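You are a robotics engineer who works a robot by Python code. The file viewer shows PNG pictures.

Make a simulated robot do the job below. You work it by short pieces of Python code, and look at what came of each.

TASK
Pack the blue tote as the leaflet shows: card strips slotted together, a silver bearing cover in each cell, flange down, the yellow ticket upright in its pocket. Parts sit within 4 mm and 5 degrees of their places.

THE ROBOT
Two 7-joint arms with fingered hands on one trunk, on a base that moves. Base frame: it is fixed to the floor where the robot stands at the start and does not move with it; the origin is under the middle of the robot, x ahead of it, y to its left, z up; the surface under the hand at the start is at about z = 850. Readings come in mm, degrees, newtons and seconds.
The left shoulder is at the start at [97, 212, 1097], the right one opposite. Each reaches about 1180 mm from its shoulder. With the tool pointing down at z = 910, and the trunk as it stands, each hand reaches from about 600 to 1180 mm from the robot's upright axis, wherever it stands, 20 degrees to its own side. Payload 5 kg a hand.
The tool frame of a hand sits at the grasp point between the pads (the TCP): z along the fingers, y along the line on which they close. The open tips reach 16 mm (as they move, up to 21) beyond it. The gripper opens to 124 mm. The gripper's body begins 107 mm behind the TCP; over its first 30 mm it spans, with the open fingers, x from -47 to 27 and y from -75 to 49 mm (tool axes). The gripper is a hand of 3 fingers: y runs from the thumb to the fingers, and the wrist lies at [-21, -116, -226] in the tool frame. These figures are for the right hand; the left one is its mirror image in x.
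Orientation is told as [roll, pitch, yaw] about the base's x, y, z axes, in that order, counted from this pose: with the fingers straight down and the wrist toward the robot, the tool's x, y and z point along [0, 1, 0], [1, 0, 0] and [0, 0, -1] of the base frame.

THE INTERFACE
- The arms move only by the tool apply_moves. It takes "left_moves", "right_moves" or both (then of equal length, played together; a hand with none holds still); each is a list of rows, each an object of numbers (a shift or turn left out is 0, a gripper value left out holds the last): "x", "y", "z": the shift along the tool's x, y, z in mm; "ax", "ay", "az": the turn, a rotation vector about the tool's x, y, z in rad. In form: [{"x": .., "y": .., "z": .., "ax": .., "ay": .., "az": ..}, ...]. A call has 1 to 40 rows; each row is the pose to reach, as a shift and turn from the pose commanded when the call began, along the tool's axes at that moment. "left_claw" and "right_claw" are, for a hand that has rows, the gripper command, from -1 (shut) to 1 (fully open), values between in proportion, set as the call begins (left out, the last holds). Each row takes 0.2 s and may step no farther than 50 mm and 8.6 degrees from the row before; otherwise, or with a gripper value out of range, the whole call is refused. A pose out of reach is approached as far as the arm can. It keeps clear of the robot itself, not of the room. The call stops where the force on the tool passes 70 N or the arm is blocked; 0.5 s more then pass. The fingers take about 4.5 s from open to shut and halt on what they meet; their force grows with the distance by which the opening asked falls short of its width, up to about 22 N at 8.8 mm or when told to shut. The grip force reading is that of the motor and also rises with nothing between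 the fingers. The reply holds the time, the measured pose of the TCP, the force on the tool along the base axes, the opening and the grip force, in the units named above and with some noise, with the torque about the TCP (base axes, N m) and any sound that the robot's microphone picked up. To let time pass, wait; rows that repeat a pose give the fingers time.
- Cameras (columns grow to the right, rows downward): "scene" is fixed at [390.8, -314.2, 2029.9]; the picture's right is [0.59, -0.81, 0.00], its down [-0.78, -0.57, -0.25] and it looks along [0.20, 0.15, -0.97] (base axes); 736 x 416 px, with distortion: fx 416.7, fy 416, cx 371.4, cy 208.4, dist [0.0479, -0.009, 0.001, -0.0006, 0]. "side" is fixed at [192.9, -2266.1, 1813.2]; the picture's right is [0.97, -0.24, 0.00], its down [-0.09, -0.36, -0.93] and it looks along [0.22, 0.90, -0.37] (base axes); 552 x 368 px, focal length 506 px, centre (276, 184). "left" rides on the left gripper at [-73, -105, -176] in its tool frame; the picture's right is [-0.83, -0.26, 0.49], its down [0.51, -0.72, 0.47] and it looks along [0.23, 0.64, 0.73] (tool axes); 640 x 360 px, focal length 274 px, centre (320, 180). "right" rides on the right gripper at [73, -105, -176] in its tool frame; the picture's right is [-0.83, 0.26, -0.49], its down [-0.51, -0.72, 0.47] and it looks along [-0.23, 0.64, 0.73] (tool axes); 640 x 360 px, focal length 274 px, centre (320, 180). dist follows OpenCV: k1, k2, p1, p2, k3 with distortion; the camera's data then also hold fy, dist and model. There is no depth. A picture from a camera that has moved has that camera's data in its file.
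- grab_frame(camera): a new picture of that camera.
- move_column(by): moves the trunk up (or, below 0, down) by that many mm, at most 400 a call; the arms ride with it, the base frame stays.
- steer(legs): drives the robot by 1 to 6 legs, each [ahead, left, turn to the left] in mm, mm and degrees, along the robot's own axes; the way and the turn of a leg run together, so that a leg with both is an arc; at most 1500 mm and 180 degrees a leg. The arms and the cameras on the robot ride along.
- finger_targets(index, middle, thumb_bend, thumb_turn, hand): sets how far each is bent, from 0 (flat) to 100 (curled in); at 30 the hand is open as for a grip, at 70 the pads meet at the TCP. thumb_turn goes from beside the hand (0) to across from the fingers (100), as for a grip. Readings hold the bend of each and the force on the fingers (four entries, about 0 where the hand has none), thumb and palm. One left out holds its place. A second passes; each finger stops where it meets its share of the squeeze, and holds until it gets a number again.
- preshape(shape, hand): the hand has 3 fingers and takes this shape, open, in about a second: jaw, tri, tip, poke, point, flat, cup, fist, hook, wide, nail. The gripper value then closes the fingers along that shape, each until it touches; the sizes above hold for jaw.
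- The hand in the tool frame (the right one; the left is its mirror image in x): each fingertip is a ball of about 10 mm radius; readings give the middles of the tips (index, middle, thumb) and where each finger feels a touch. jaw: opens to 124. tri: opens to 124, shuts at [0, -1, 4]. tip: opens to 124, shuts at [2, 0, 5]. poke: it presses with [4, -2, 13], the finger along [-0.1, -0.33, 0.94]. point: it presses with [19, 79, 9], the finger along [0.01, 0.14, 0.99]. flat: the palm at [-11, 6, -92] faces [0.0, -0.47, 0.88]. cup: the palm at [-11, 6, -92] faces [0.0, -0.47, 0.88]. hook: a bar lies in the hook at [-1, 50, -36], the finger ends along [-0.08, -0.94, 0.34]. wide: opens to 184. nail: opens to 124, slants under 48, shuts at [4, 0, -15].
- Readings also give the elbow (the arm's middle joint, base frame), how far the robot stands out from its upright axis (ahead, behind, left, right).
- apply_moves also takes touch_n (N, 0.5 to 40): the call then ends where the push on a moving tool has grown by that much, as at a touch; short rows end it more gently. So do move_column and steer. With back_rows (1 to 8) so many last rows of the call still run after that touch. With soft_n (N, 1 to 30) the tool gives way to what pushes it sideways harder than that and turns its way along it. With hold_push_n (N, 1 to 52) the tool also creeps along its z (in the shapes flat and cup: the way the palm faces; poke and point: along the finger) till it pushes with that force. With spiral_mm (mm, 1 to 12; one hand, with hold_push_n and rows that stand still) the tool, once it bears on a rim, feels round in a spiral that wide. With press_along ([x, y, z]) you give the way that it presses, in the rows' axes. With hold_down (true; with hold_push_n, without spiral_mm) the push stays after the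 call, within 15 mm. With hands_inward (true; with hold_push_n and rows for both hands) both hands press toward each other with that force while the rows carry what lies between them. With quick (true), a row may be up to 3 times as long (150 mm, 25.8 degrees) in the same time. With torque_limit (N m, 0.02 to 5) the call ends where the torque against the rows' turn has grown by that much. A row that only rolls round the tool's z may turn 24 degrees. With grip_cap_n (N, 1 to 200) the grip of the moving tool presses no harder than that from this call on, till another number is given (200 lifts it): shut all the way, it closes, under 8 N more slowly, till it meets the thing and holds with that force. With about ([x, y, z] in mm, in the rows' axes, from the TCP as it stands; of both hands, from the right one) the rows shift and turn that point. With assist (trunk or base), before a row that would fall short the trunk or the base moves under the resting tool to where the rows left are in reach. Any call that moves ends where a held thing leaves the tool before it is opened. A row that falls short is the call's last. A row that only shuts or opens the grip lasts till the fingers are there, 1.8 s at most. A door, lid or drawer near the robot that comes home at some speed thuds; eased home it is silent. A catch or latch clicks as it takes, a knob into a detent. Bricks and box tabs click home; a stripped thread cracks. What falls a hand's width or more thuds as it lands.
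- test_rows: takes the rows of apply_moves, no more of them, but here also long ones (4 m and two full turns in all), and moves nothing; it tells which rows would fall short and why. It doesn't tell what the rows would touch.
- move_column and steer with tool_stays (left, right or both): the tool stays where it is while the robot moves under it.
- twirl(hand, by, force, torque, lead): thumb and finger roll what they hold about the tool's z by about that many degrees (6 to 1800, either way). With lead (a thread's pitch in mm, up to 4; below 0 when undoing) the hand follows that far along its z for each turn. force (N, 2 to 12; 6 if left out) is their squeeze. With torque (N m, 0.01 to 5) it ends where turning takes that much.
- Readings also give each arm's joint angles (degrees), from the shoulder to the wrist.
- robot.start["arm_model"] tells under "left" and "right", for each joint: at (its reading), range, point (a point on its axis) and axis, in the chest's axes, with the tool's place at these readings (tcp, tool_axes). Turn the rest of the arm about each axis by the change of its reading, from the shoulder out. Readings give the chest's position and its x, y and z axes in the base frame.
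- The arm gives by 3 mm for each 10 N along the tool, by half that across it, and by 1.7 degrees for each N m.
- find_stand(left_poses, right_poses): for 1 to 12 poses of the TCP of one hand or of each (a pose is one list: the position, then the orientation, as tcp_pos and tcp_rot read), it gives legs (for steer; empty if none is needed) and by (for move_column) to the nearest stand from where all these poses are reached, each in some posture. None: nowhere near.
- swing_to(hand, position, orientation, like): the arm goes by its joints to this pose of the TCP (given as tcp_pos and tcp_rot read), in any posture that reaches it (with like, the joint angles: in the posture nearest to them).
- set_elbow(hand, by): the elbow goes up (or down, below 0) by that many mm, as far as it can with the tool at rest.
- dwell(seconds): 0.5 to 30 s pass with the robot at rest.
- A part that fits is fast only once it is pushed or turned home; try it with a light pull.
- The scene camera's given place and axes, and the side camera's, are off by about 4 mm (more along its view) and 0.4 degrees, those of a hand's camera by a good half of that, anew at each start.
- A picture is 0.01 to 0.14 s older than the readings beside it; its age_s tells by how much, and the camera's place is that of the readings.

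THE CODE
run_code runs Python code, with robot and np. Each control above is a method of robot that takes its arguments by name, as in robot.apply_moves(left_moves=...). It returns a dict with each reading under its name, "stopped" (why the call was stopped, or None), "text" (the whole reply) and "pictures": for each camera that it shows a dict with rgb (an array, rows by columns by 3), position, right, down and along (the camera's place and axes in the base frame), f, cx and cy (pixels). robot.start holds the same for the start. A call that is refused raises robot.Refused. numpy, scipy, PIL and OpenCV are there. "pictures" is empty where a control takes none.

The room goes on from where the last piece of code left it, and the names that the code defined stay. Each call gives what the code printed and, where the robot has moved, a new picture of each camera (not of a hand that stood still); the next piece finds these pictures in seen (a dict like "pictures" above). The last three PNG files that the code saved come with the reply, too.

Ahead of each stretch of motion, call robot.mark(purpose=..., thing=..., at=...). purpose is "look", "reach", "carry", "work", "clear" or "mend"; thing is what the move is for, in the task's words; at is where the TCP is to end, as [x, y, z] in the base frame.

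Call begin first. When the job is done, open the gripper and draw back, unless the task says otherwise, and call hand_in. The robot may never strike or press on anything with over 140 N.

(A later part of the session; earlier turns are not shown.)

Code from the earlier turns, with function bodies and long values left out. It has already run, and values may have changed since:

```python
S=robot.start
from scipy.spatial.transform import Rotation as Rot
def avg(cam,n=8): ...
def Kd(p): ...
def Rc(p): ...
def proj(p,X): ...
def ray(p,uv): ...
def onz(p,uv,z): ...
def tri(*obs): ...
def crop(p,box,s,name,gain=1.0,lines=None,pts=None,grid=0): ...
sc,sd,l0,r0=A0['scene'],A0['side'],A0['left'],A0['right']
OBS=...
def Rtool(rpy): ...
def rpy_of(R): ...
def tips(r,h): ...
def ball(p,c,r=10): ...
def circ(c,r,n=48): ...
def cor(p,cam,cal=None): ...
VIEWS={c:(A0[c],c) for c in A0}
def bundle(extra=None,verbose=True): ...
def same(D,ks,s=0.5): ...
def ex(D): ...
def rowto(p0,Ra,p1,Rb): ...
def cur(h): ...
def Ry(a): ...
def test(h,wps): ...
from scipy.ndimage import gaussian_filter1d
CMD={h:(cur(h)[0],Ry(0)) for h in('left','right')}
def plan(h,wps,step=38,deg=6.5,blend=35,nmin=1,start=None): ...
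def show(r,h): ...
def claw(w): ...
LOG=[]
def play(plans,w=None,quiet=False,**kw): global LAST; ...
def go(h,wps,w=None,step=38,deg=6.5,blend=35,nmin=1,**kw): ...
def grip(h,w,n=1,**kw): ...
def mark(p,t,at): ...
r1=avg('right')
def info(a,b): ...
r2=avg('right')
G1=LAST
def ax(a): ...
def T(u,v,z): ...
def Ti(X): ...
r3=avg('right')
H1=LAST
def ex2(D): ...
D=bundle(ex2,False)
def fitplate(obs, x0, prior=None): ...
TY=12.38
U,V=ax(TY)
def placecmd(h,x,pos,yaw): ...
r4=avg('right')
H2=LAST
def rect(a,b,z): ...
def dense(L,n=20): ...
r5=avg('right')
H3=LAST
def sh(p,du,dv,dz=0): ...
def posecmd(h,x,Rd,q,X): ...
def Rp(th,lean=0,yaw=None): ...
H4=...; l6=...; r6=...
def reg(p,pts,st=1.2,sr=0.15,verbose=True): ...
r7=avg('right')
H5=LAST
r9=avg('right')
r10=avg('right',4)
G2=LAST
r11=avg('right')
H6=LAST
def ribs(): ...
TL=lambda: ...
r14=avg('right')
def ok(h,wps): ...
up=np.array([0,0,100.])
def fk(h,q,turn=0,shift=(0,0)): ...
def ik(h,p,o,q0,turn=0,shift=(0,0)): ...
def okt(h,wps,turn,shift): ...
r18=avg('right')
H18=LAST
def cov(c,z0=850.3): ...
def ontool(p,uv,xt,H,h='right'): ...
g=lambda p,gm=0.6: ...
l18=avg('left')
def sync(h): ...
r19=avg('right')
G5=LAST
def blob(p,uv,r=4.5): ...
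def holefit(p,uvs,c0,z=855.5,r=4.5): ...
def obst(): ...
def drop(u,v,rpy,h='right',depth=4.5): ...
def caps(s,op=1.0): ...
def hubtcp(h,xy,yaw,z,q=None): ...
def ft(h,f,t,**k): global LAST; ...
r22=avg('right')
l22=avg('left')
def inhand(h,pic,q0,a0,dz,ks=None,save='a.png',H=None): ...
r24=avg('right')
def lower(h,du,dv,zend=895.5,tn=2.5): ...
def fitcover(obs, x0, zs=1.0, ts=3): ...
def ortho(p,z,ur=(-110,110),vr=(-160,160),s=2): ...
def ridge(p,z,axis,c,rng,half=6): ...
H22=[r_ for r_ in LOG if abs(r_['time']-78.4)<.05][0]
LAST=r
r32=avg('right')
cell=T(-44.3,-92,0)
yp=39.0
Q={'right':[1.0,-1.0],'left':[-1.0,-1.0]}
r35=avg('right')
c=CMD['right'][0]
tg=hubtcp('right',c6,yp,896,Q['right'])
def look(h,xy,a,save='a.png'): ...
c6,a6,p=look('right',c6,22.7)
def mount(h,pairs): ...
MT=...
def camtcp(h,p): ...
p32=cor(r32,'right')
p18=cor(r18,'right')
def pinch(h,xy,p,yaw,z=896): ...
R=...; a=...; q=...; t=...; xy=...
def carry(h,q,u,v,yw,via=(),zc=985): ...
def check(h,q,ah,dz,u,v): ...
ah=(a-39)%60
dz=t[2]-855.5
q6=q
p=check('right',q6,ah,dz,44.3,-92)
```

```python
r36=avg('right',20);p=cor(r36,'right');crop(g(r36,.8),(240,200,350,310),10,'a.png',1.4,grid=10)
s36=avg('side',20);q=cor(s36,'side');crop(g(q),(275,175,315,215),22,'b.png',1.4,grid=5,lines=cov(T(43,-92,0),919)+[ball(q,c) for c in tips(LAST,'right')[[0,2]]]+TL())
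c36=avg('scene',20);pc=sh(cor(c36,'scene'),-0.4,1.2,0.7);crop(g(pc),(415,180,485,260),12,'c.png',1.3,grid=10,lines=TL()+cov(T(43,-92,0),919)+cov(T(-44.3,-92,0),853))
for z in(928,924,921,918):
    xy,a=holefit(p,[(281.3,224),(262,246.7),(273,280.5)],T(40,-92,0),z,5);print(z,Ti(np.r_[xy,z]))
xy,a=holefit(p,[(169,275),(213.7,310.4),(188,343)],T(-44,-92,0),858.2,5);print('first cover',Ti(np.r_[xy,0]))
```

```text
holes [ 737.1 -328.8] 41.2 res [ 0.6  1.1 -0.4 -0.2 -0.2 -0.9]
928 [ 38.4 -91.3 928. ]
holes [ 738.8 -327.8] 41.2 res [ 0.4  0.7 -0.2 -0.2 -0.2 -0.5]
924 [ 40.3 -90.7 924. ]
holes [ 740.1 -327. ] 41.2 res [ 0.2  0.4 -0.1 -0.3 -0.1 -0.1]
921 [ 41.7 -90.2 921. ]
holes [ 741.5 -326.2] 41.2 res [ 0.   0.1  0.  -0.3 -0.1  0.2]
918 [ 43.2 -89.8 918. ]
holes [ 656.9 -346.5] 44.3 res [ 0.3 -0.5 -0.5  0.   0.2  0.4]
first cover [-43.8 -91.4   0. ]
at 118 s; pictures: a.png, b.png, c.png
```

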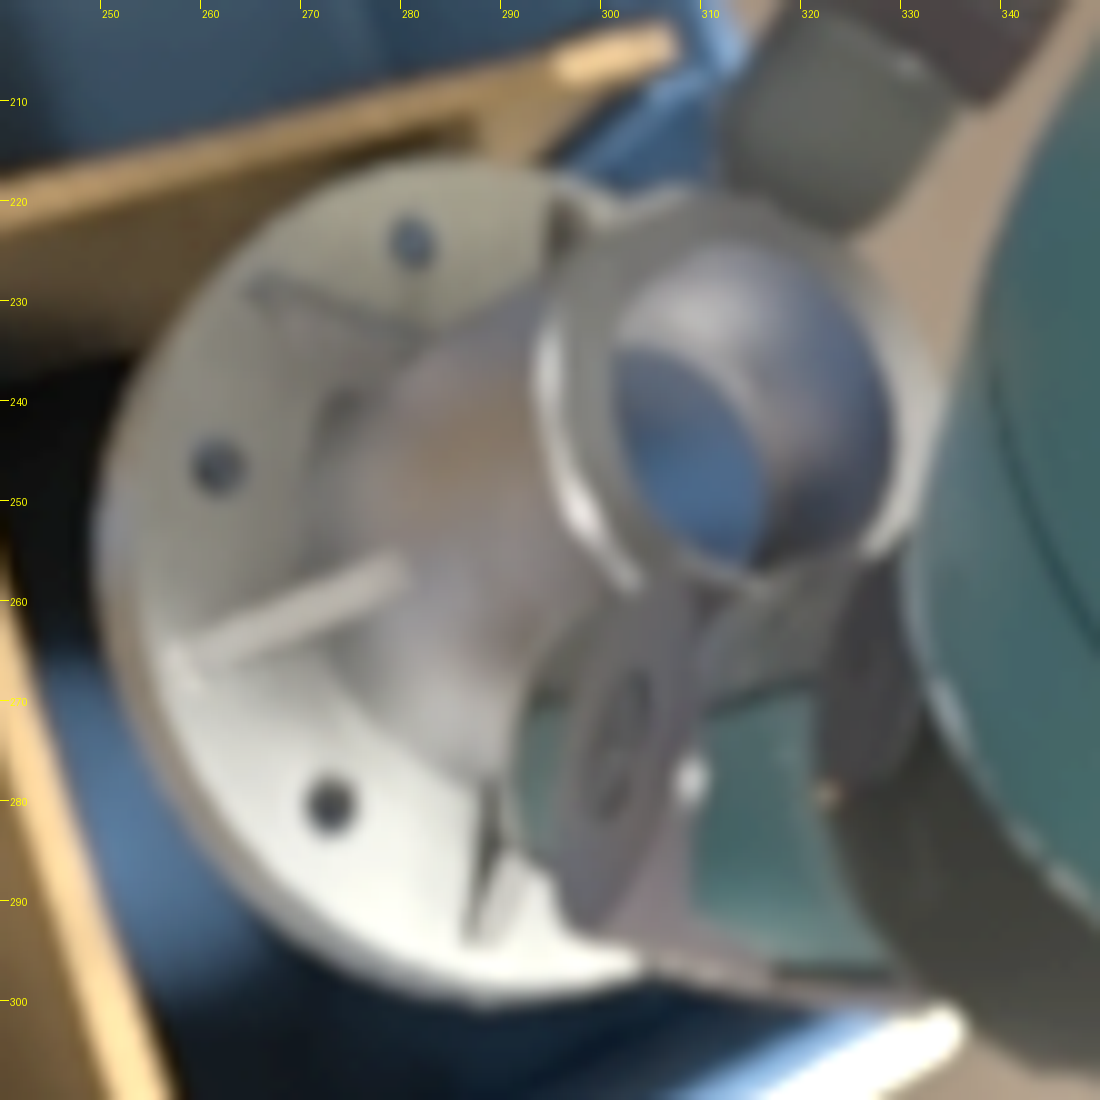

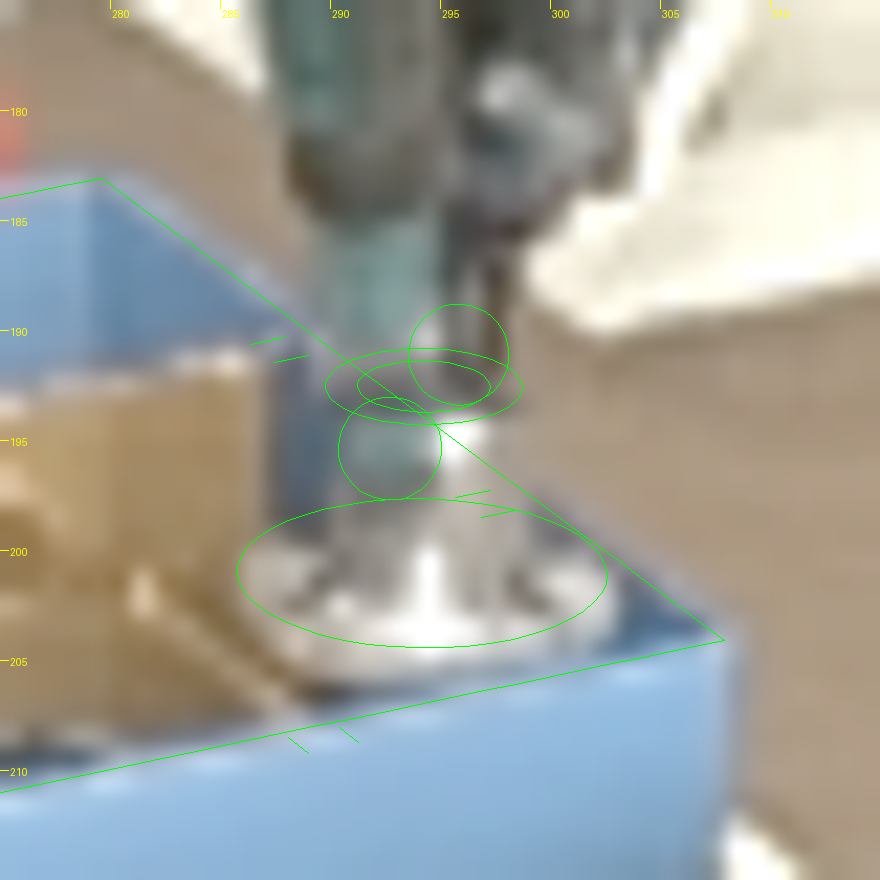

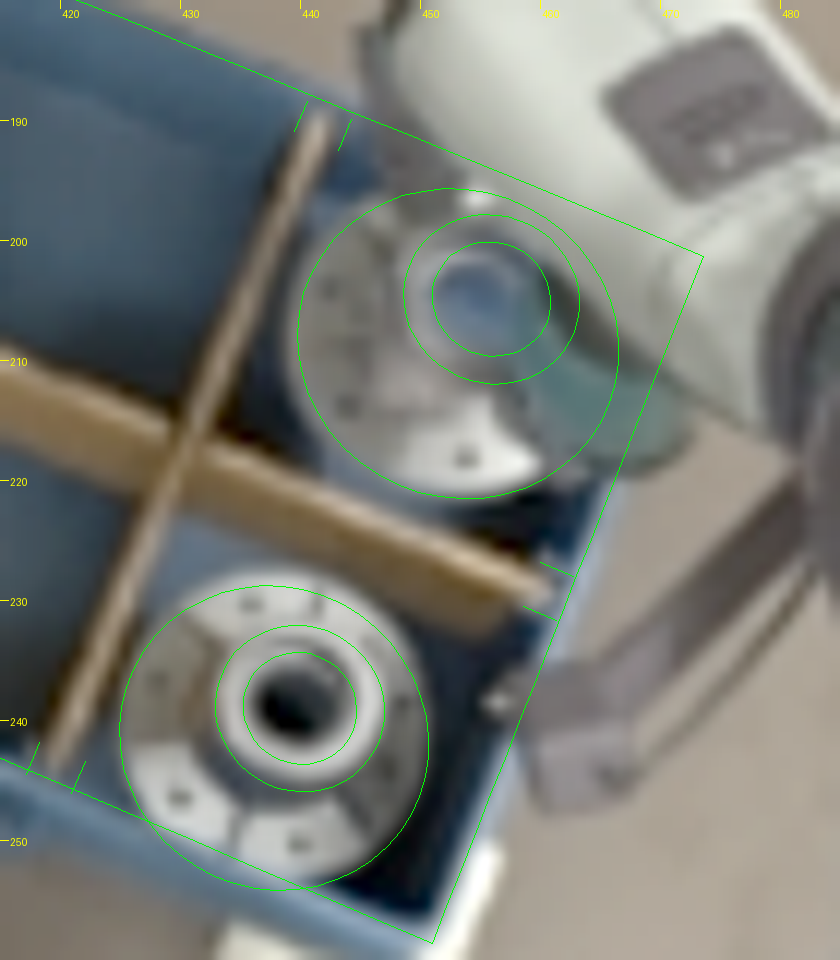

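```python
def lower(h,du,dv,zend=895.5,tn=2.5,dyaw=0,**kw):
    p1,R=CMD[h];z0=cur(h)[0][2];d=z0-zend;n=int(np.ceil(d/4.6));ds=np.linspace(0,d,n+1)[1:]
    return play({h:[(p1+(du*U+dv*V)*min(1,(i+1)/2)-[0,0,e],Rot.from_euler('z',dyaw*min(1,(i+1)/4),degrees=True).as_matrix()@R) for i,e in enumerate(ds)]},touch_n=tn,**kw)
r=lower('right',1,-1.6,901.5,2.0,w={'right':0},grip_cap_n=4.5)
def incell(h,u,v,name='a.png',z0=853):
    cell=T(u,v,0);p=cor(avg(h),h)
    crop(g(p,.8),(200,130,400,340) if h=='right' else (240,130,440,340),5,name,1.5 if h=='right' else 1.9,grid=10,lines=TL()+cov(cell,z0),pts=[cell+[0,0,z0+5.2]+28.7*ax(42.4+60*k)[0] for k in range(6)]);return p
p=incell('right',44.3,-92)
```

```text
right t 118.4 stop stopped in row 2 (right hand): the held thing left the tool; the commanded pose is now the measured one pos [747.3, -327.6, 959.0] rot [0.2, 0.1, 58.0] F [-0.9, -0.7, 0.6] T [0.02, 0.01, 0.01] w 23.7 gf 0.0 ff [0.0, 0.0, 0.1, 0.0, 0.0, 0.1] tips [[2.0, 18.4, 4.5], [-13.2, -5.6, -58.4], [-0.2, -23.2, 3.3]] J [-17.2, 104.9, 56.3, 100.3, 119.5, -59.3, -34.9] elb [302.2, -617.0, 1172.0] cmd [ 747.3 -327.6  959. ]
    right joints allow a turn about the tool's z of [190.0, -140.0]
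    stopped in row 2 (right hand) the held thing left the tool; the commanded pose is now the measured one
at 119 s; pictures: scene, right, side, a.png
```

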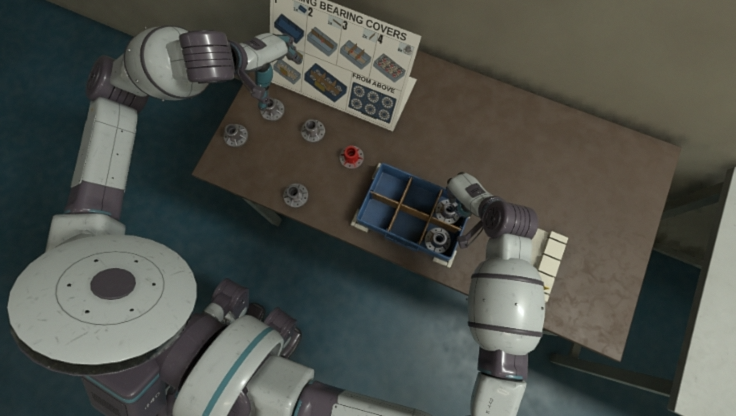

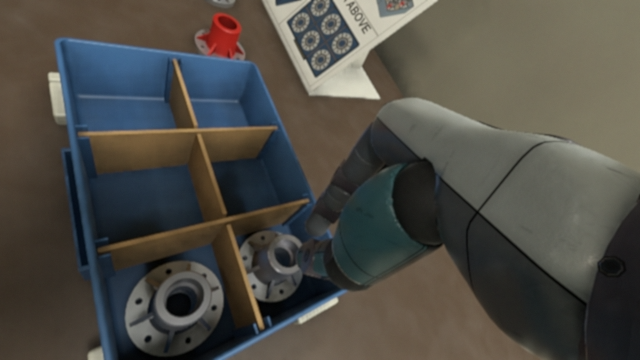

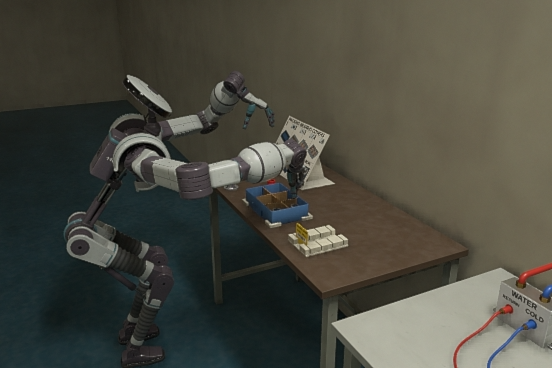

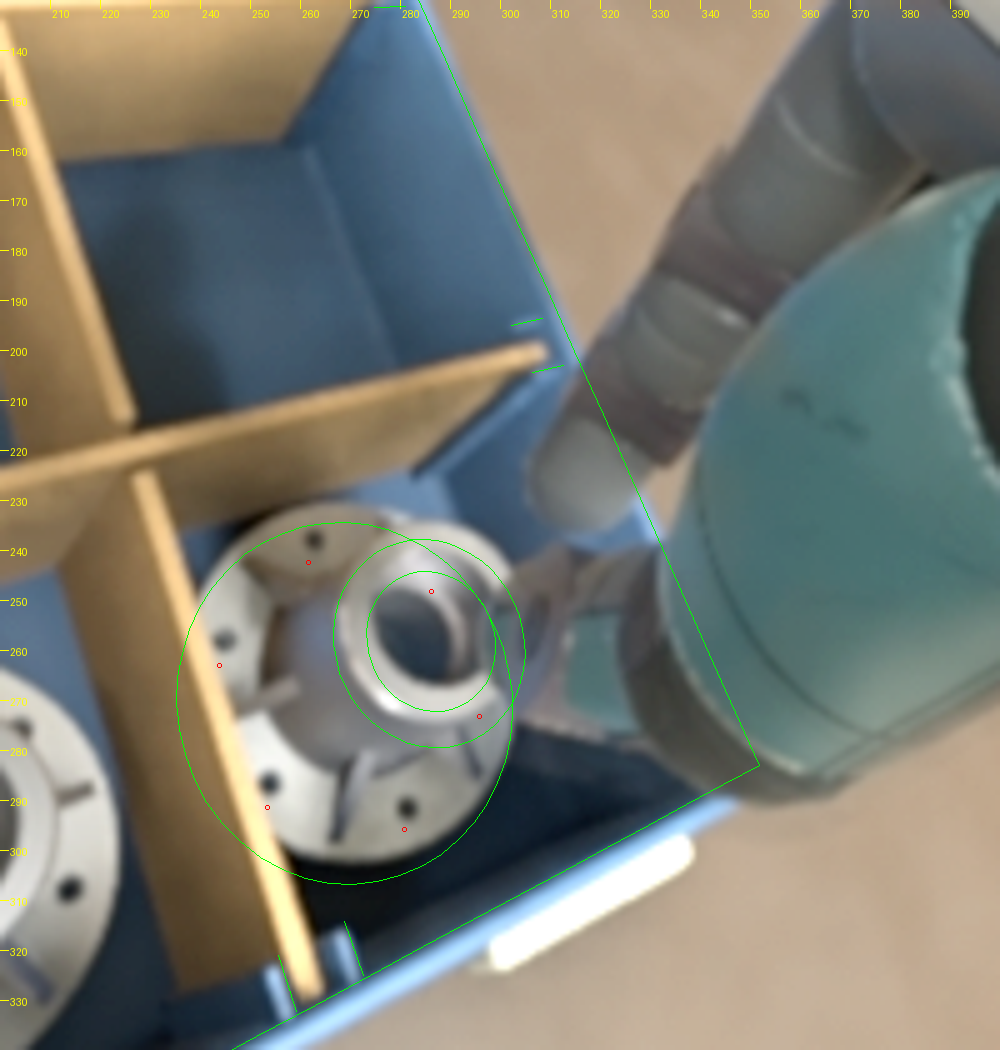

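```python
from scipy.ndimage import map_coordinates
def rim(p,verbose=True):
    a=p['rgb'].astype(float);b=(a[...,2]-a[...,0]);out={};cu,cv,_=Ti(p['position'])
    for nm,cond,ts,f in(('far',cu<80,np.arange(-125,126,6),lambda t,e:T(89.8+e,t,918)),('near',cu>-80,np.arange(-125,126,6),lambda t,e:T(-89.8-e,t,918)),('left',cv<130,np.arange(-75,76,5),lambda t,e:T(t,139.8+e,918)),('right',cv>-130,np.arange(-75,76,5),lambda t,e:T(t,-139.8-e,918))):
        if not cond:continue
        es=np.arange(-6,6.01,.1);L=[]
        for t in ts:
            uv=proj(p,[f(t,e) for e in es])
            if uv.min()<2 or uv[:,0].max()>a.shape[1]-2 or uv[:,1].max()>a.shape[0]-2:continue
            s=map_coordinates(b,[uv[:,1]-.5,uv[:,0]-.5],order=1)
            if s[-10:].mean()>-6 or s.max()<25:continue
            gr=gaussian_filter1d(s,4,order=1);L.append((t,es[np.argmin(gr)]))
        if len(L)>3:
            L=np.array(L);out[nm]=L
            if verbose:print(nm,'n',len(L),'range',L[0,0],L[-1,0],'outward offset',round(float(np.median(L[:,1])),1),'slope deg',round(float(np.degrees(np.polyfit(L[:,0],L[:,1],1)[0])),2))
    return out
print('ref r24 (old centre +2.6,+1.4)');_=rim(cor(r24,'right'))
print('now');_=rim(p)
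xy,a=holefit(p,[(263,238),(245,258),(254,286.5),(281.5,291.5)],T(46,-88,0),858.2,4.5);hub=xy;print('2nd',Ti(np.r_[xy,0]),a)
c=T(-43.8,-91.4,858.2);xy,a=holefit(p,proj(p,[c+28.7*ax(44.3+k)[0] for k in(60,-60,-120)]),c,858.2,5);print('1st',Ti(np.r_[xy,0]),a)
print('ribs',Ti(onz(p,(269.8,321),913.2)),Ti(onz(p,(255.8,327.7),913.2)))
```

```text
ref r24 (old centre +2.6,+1.4)
far n 6 range 25.0 55.0 outward offset 3.7 slope deg 1.15
left n 15 range -75.0 45.0 outward offset 3.8 slope deg 0.49
right n 12 range -75.0 -20.0 outward offset -1.0 slope deg 0.27
now
far n 30 range -83.0 121.0 outward offset -0.7 slope deg 0.62
near n 24 range -107.0 121.0 outward offset 2.1 slope deg -0.05
left n 31 range -75.0 75.0 outward offset 1.2 slope deg 0.31
right n 20 range -20.0 75.0 outward offset 1.2 slope deg -0.23
holes [ 744.6 -324.1] 41.5 res [-0.1 -0.5  0.2 -0.2  0.2  0.3 -0.3  0.4]
2nd [ 46.7 -88.3   0. ] 41.5090627255436
holes [ 657.1 -347.4] 44.2 res [ 0.3 -0.4 -0.4  0.1  0.1  0.3]
1st [-43.8 -92.4   0. ] 44.24461175373811
ribs [   4.5 -133.   913.2] [  -6.9 -132.6  913.2]
at 119 s; pictures: none, as the robot has not moved
```

```python
TC=T(-1.0,0,918.6)
cell=T(44.3,-92,0);t,R=camtcp('right',p);print(t,cur('right')[0])
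tg=hubtcp('right',cell,58.5,900,[1,-2.5]);tg+=(cur('right')[0]-t)*[.5,.5,0]
mark('mend','silver bearing cover',tg)
r=go('right',[(tg+[0,0,28],58.5)],w=44,nmin=7,step=12,quiet=True)
e=Ti(tg)-Ti(cur('right')[0]);print(e)
r=lower('right',e[0],e[1],899.5,3.5)
p=incell('right',44.3,-92)
```

```text
[ 745.1 -328.8  959.2] [ 747.3 -327.6  959. ]
[  1.7   1.  -27.1]
right t 122.8 stop stopped in row 7 (right hand): the force on the tool changed by as much as was asked; the commanded pose now lies on the row's line, as far along as the tool got pos [744.4, -325.2, 908.3] rot [0.2, 0.0, 58.5] F [-0.8, -1.2, 0.1] T [0.07, -0.04, -0.04] w 43.2 gf 0.1 ff [2.9, 0.0, 0.1, 0.0, 0.0, 0.0] tips [[0.3, 30.7, 4.7], [-13.0, -5.0, -57.8], [-0.3, -32.6, 2.5]] J [-20.2, 104.7, 53.9, 101.1, 119.1, -54.5, -37.2] elb [301.5, -620.7, 1164.9] cmd [ 744.4 -325.2  908.3]
    right_touch [[1.2, 46.5, -16.5], None, None]
    right joints allow a turn about the tool's z of [190.0, -150.0]
    stopped in row 7 (right hand) the force on the tool changed by as much as was asked; the commanded pose now lies on the row's line, as far along as the tool got
at 123 s; pictures: scene, right, side, a.png
```

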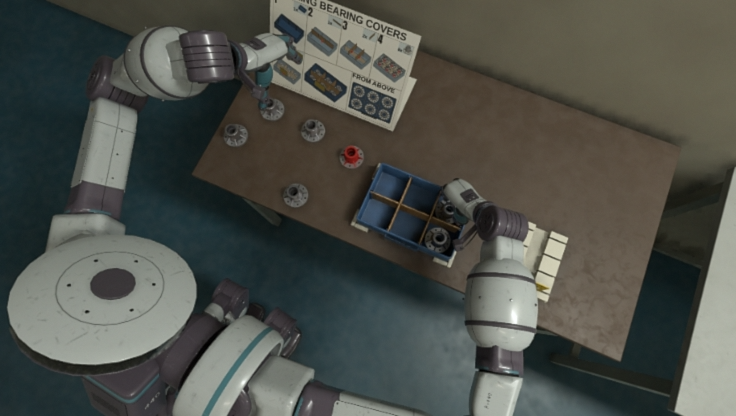

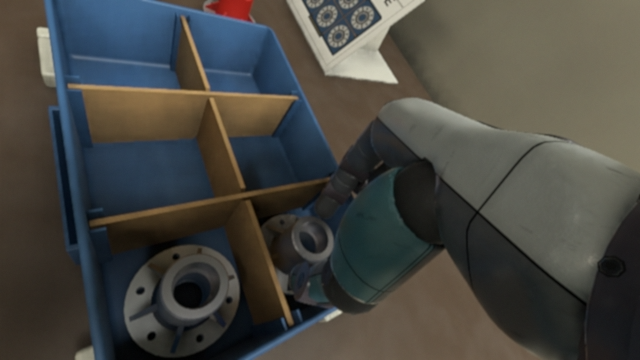

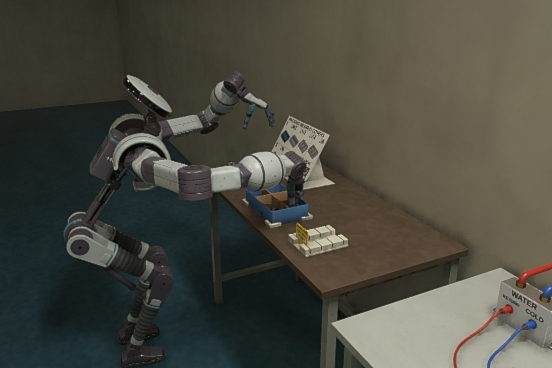

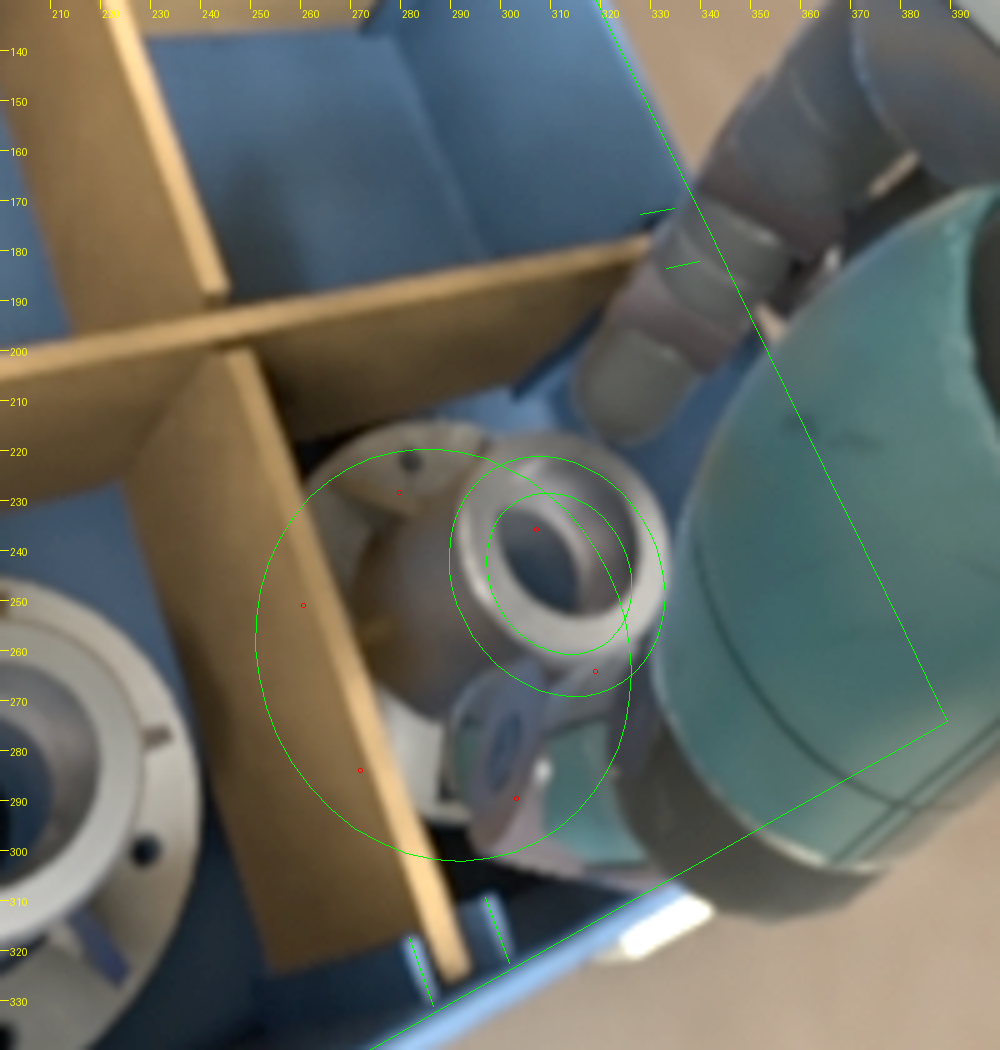

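```python
p1=CMD['right'][0];R=Ry(58.5);dy=-R[:,1]
r=play({'right':[(p1+dy*a-[0,0,b],R) for a,b in((1.8,2),(3.5,4.5),(5,7),(5.5,8.8))]},touch_n=4)
p=incell('right',44.3,-92);t,R=camtcp('right',p);print('cell in tool',R.T@(cell+[0,0,t[2]]-t))
```

```text
right t 124.4 stop stopped in row 4 (right hand): the force on the tool changed by as much as was asked; the commanded pose now lies on the row's line, as far along as the tool got pos [742.7, -328.7, 901.8] rot [-0.2, 0.1, 58.6] F [1.1, 2.3, 0.0] T [-0.05, 0.07, 0.02] w 43.6 gf 0.0 ff [0.4, 0.0, 0.0, 0.0, 1.8, 0.0] tips [[0.1, 31.9, 5.0], [-13.0, -5.0, -57.8], [-0.7, -32.3, 3.0]] J [-20.3, 104.0, 53.4, 101.7, 118.4, -54.0, -37.5] elb [297.5, -619.6, 1158.4] cmd [ 742.7 -328.7  901.8]
    right_touch [[-0.1, 23.5, 4.6], None, [0.8, -53.5, -15.1]]
    right joints allow a turn about the tool's z of [190.0, -150.0]
    stopped in row 4 (right hand) the force on the tool changed by as much as was asked; the commanded pose now lies on the row's line, as far along as the tool got
cell in tool [ 0.3 -0.4 -0. ]
at 124 s; pictures: scene, right, side, a.png
```

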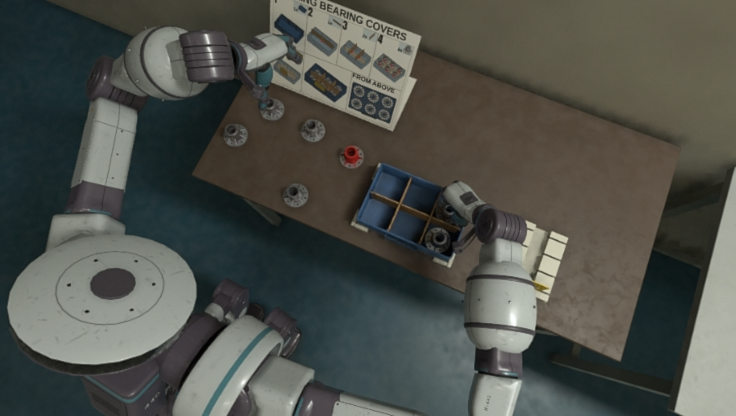

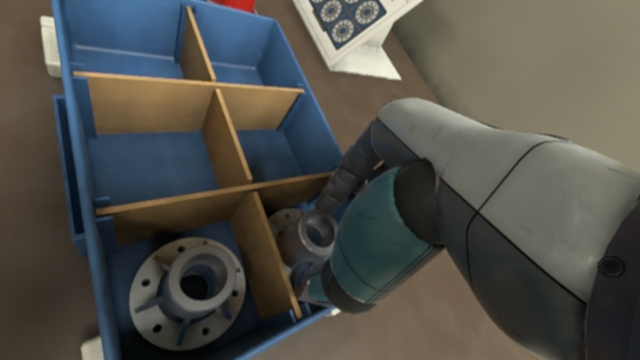

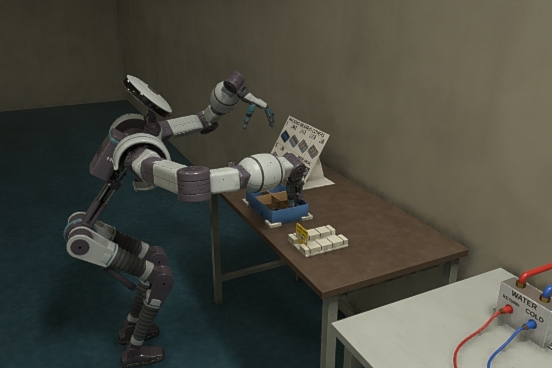

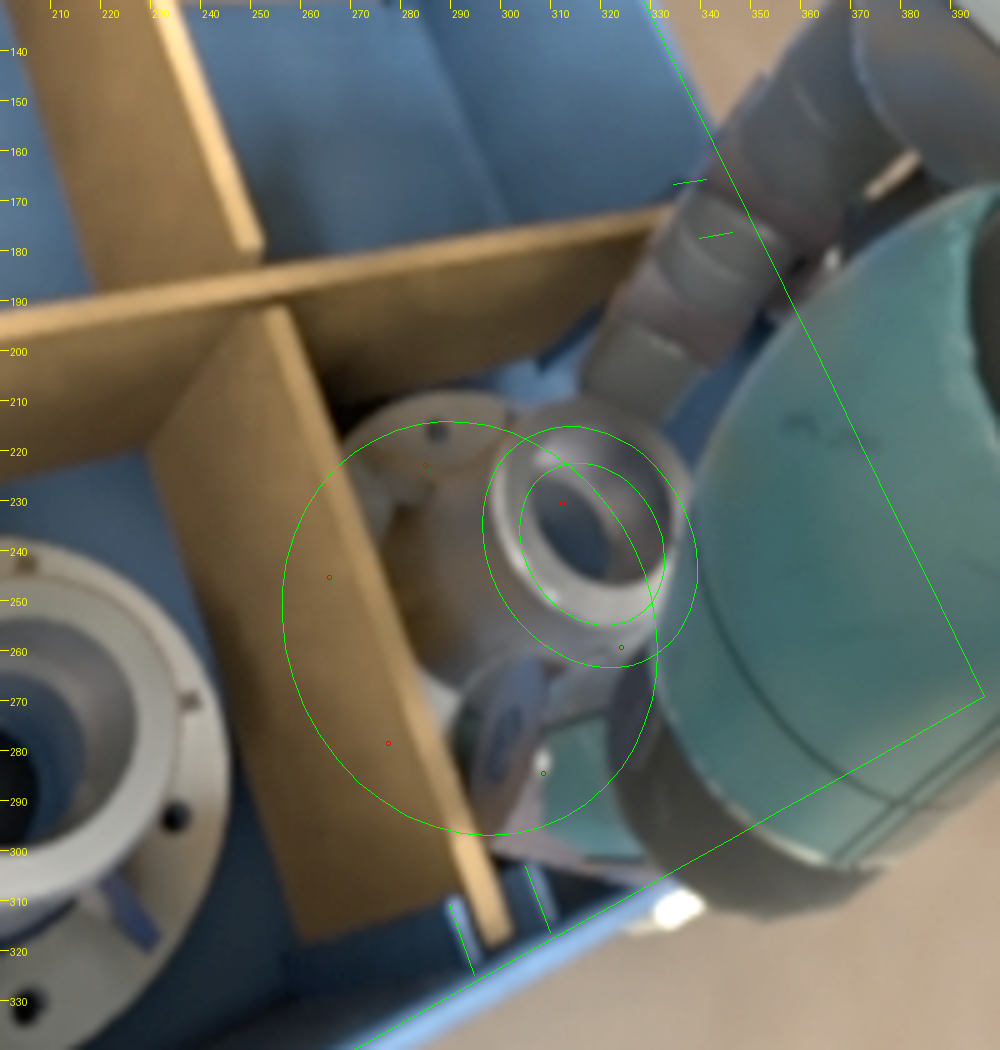

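```python
r=grip('right',33,n=2)
p=incell('right',44.3,-92)
```

```text
right t 125.6 stop None pos [742.8, -328.7, 901.6] rot [-0.2, 0.0, 58.6] F [0.5, 0.3, 0.4] T [0.0, 0.0, -0.02] w 36.7 gf 4.8 ff [3.2, 0.0, 0.0, 0.1, 2.8, 0.1] tips [[0.8, 27.3, 5.7], [-12.9, -4.3, -66.2], [0.6, -25.7, 2.5]] J [-20.3, 104.0, 53.5, 101.7, 118.4, -53.9, -37.5] elb [297.9, -621.4, 1161.8] cmd [ 742.7 -328.7  901.8]
    left_mean force [0.19, -0.03, -0.07]
    right_mean force [0.34, 0.37, 0.22]
    right_touch [[1.1, 18.7, 5.8], None, [0.8, -17.3, 3.2]]
    right joints allow a turn about the tool's z of [190.0, -150.0]
at 126 s; pictures: scene, right, side, a.png
```

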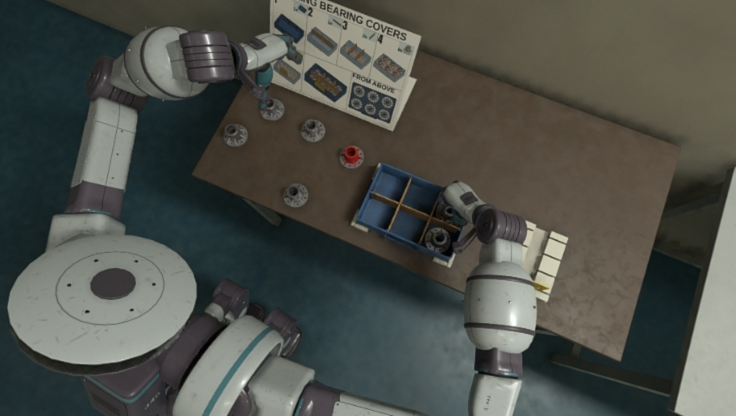

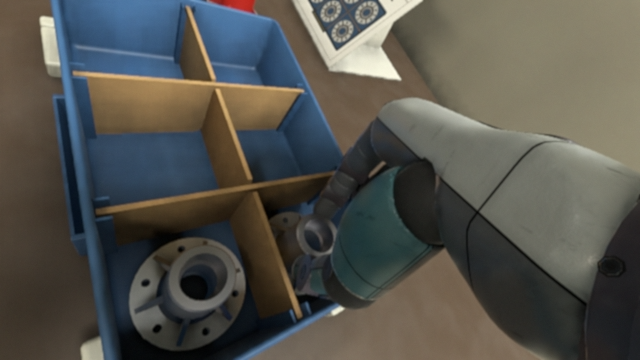

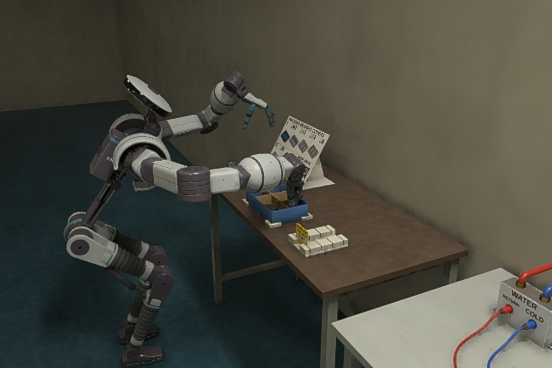

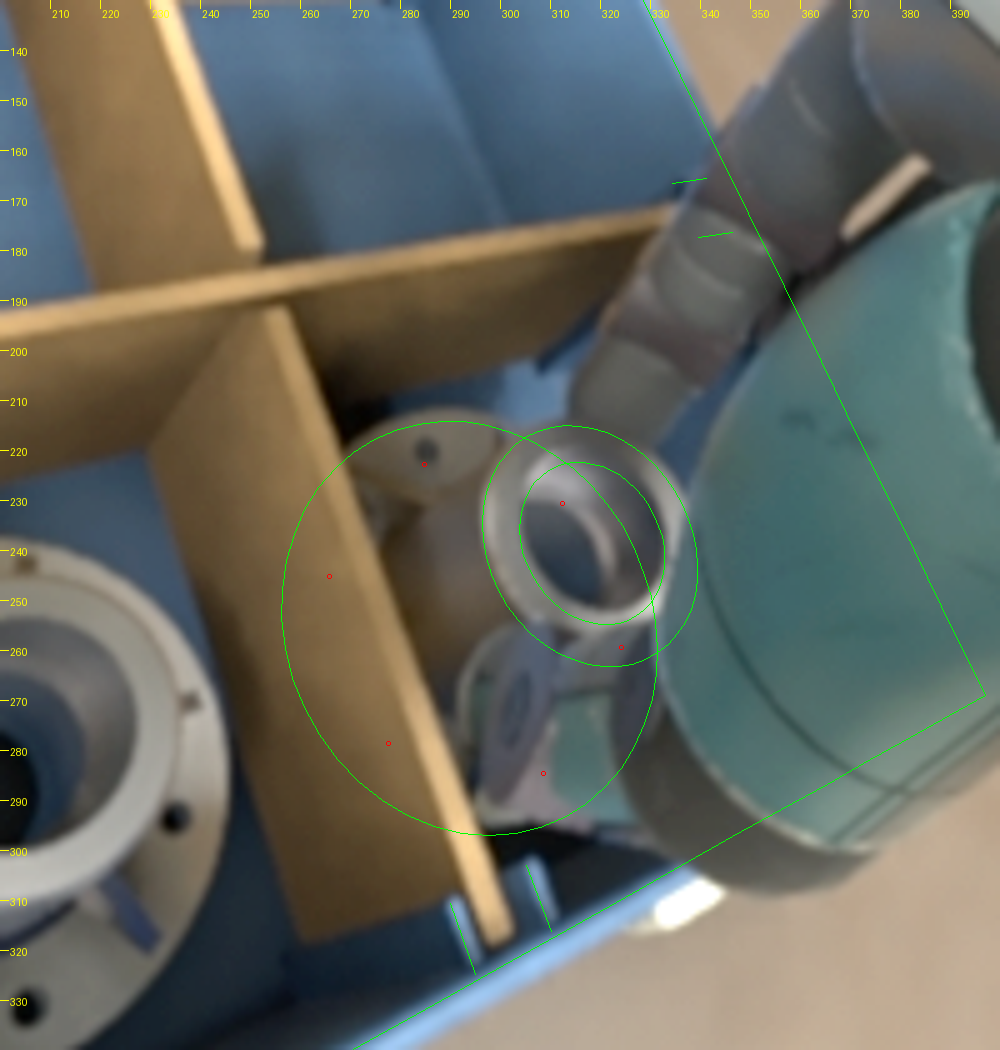

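```python
c=CMD['right'][0]
mark('clear','silver bearing cover',c+[0,0,85])
r=grip('right',41)
r=go('right',[(c+[0,0,85],58.5)],step=24,quiet=True)
pr40=cor(avg('right'),'right');_=rim(pr40)
c_=T(44.3,-92,858.2);xy,a=holefit(pr40,proj(pr40,[c_+28.7*ax(42.4+k)[0] for k in(60,180,240)]),c_,858.2,4.5);print('2nd',Ti(np.r_[xy,0]),a)
crop(g(pr40,.8),(120,150,380,360),5,'b.png',1.5,lines=TL()+cov(xy,853))
p14=cor(r14,'right');OBS['TkL'].update(r14=(279.7,298),r9=(198,350.5));OBS['TkR']['r14']=(380,349.3);VIEWS.update(r14=(r14,'right'),r9=(r9,'right'))
TK=[tri(*[(cor(*VIEWS[v]),np.array(uv)) for v,uv in OBS[k].items()]) for k in('TkL','TkR')];print(TK)
tk=(TK[0][0]+TK[1][0])/2
CMD['left']=(cur('left')[0],cur('left')[1])
for k,y0,u,v in(('c3',-33.6,44,0),('c4',-26.7,-44,0),('c4',-86.7,-44,0),('c2',-7,44,92),('c2',-67,44,92),('c1',-59.2,-44,92)):
    print(k,y0,ok('left',[(D[k]+up,y0),(D[k],y0),(D[k]+up,y0),(T(u,v+150,990),-34)])[:150])
```

```text
right t 126.7 stop None pos [742.7, -328.7, 901.7] rot [-0.2, 0.0, 58.6] F [0.7, 0.2, 0.4] T [-0.02, -0.03, 0.01] w 39.4 gf 0.0 ff [0.1, 0.0, 0.0, 0.0, 0.0, 0.0] tips [[1.5, 28.6, 4.6], [-13.2, -4.6, -65.1], [-0.1, -29.1, 2.9]] J [-20.3, 104.0, 53.5, 101.7, 118.4, -53.9, -37.5] elb [297.9, -621.4, 1161.8] cmd [ 742.7 -328.7  901.8]
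    left_mean force [0.2, 0.09, 0.14]
    right_mean force [0.03, -0.01, 0.08]
    right joints allow a turn about the tool's z of [190.0, -150.0]
far n 39 range -107.0 121.0 outward offset 0.8 slope deg 0.12
left n 31 range -75.0 75.0 outward offset 1.1 slope deg 0.35
right n 17 range -25.0 55.0 outward offset 1.1 slope deg -0.54
holes [ 743.1 -327.4] 42.8 res [ 0.1 -0.2 -0.5 -0.   0.4  0.2]
2nd [ 45.5 -91.3   0. ] 42.849044416279
[(array([ 688. , -556.3,  933.2]), [array([0.3, 0.1]), array([-0.3,  0. ]), array([-0.8, -1.4]), array([ 1.8, -0.5])]), (array([ 707.8, -644.3,  934.6]), [array([0.4, 0.3]), array([-0.3,  0. ]), array([-0.5, -2.1])])]
c3 -33.6 every row is in reach
c4 -26.7 every row is in reach
c4 -86.7 every row is in reach
c2 -7 every row is in reach
c2 -67 every row is in reach
c1 -59.2 every row is in reach
at 129 s; pictures: scene, right, side, b.png
```

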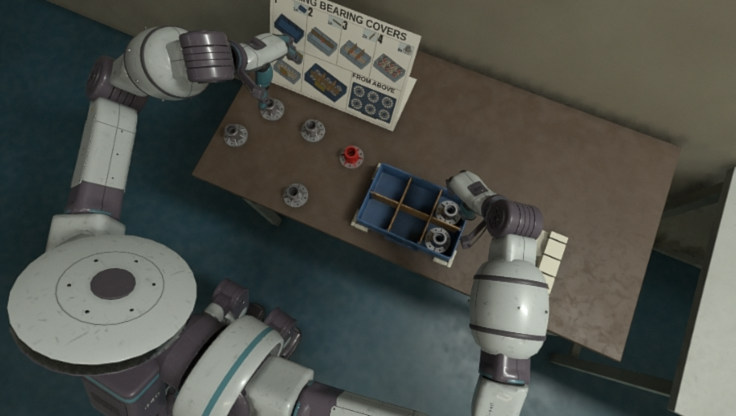

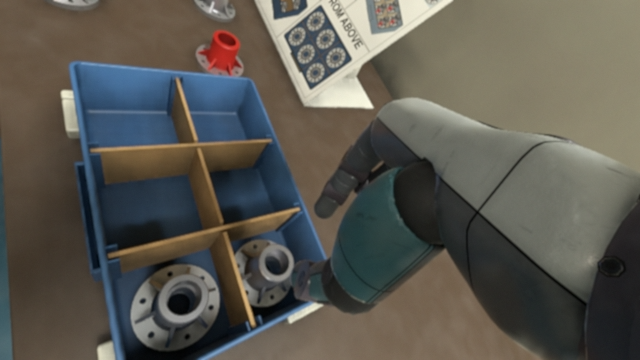

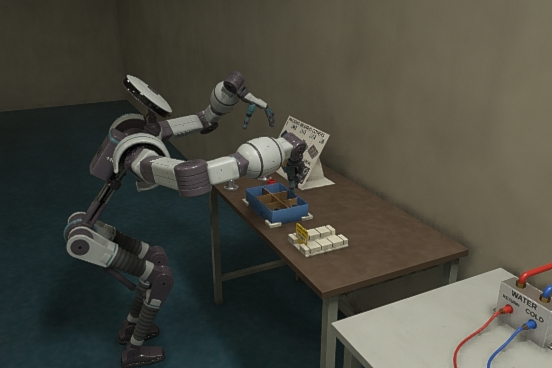

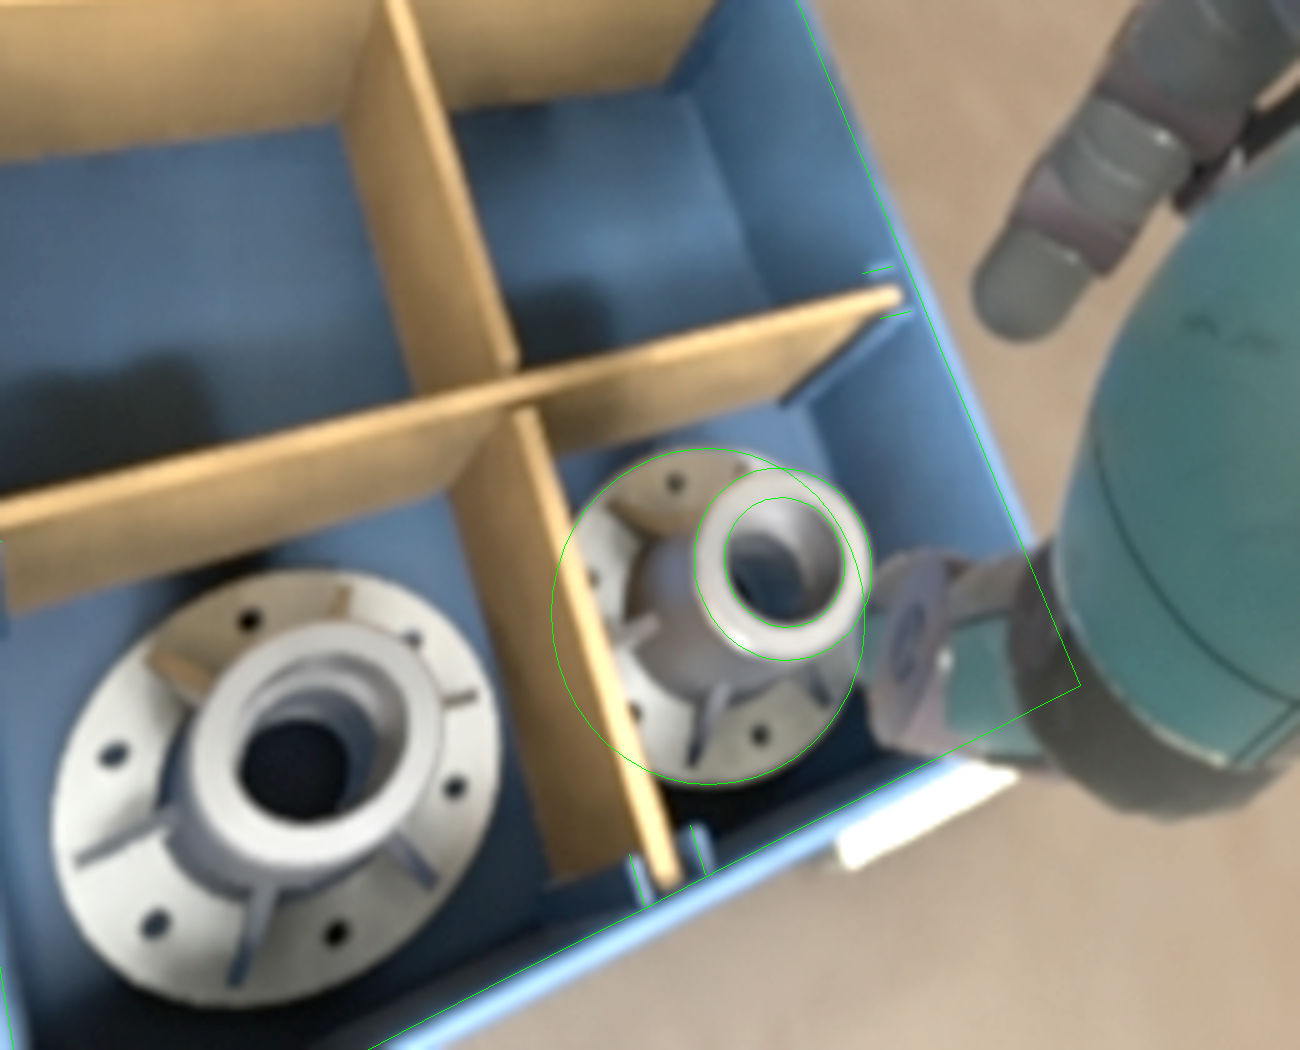

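```python
yp=-33.6;tg=hubtcp('left',D['c3'],yp,895.5,Q['left'])
mark('reach','yellow ticket',[tk[0],tk[1],923])
r=robot.preshape(shape='jaw',hand='right');LAST=r
mark('reach','silver bearing cover',tg)
r=robot.preshape(shape='tip',hand='left');LAST=r
sync('left');sync('right')
pl_l=plan('left',[(tg+[0,0,90],yp,(90,40)),(tg+[0,0,30],yp)],nmin=16)
pl_r=plan('right',[((tk[0],tk[1],990),14,(60,15)),((tk[0],tk[1],970),14)],nmin=18)
r=play({'left':pl_l,'right':pl_r},{'left':50,'right':18})
xy3,a3,p=look('left',D['c3'],42.2)
```

```text
left t 134.7 stop None pos [719.9, 152.0, 928.9] rot [0.2, -0.2, -33.5] F [-0.3, -0.3, -0.3] T [0.01, 0.0, -0.04] w 50.1 gf 0.1 ff [0.0, 0.0, 0.0, 0.0, 0.0, 0.0] tips [[0.1, 34.1, 5.4], [12.7, -3.7, -56.7], [0.3, -35.4, 3.0]] J [106.4, 41.7, -58.6, 113.8, 67.1, -78.8, 25.6] elb [399.5, 575.1, 990.8] cmd [718.9 150.4 925.5]
    left joints allow a turn about the tool's z of [190.0, -170.0]
    right joints allow a turn about the tool's z of [210.0, -150.0]
right t 134.7 stop None pos [698.7, -600.4, 970.0] rot [0.4, -0.3, 13.9] F [-0.9, 0.6, 0.2] T [0.0, -0.03, 0.02] w 17.5 gf 0.1 ff [0.0, 0.0, 0.0, 0.0, 0.0, 0.0] tips [[8.2, 18.2, 5.2], [-17.0, 18.9, 3.9], [0.0, -19.7, 4.1]] J [-7.4, 83.5, 59.9, 95.2, 92.2, -70.2, -8.3] elb [165.4, -658.1, 1065.2] cmd [ 697.9 -600.3  970. ]
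    left joints allow a turn about the tool's z of [190.0, -170.0]
    right joints allow a turn about the tool's z of [210.0, -150.0]
holes [719.1 146.5] 41.8 res [ 0.2 -0.2  0.  -0.  -0.2  0.2]
at 135 s; pictures: scene, right, left, side, a.png
```

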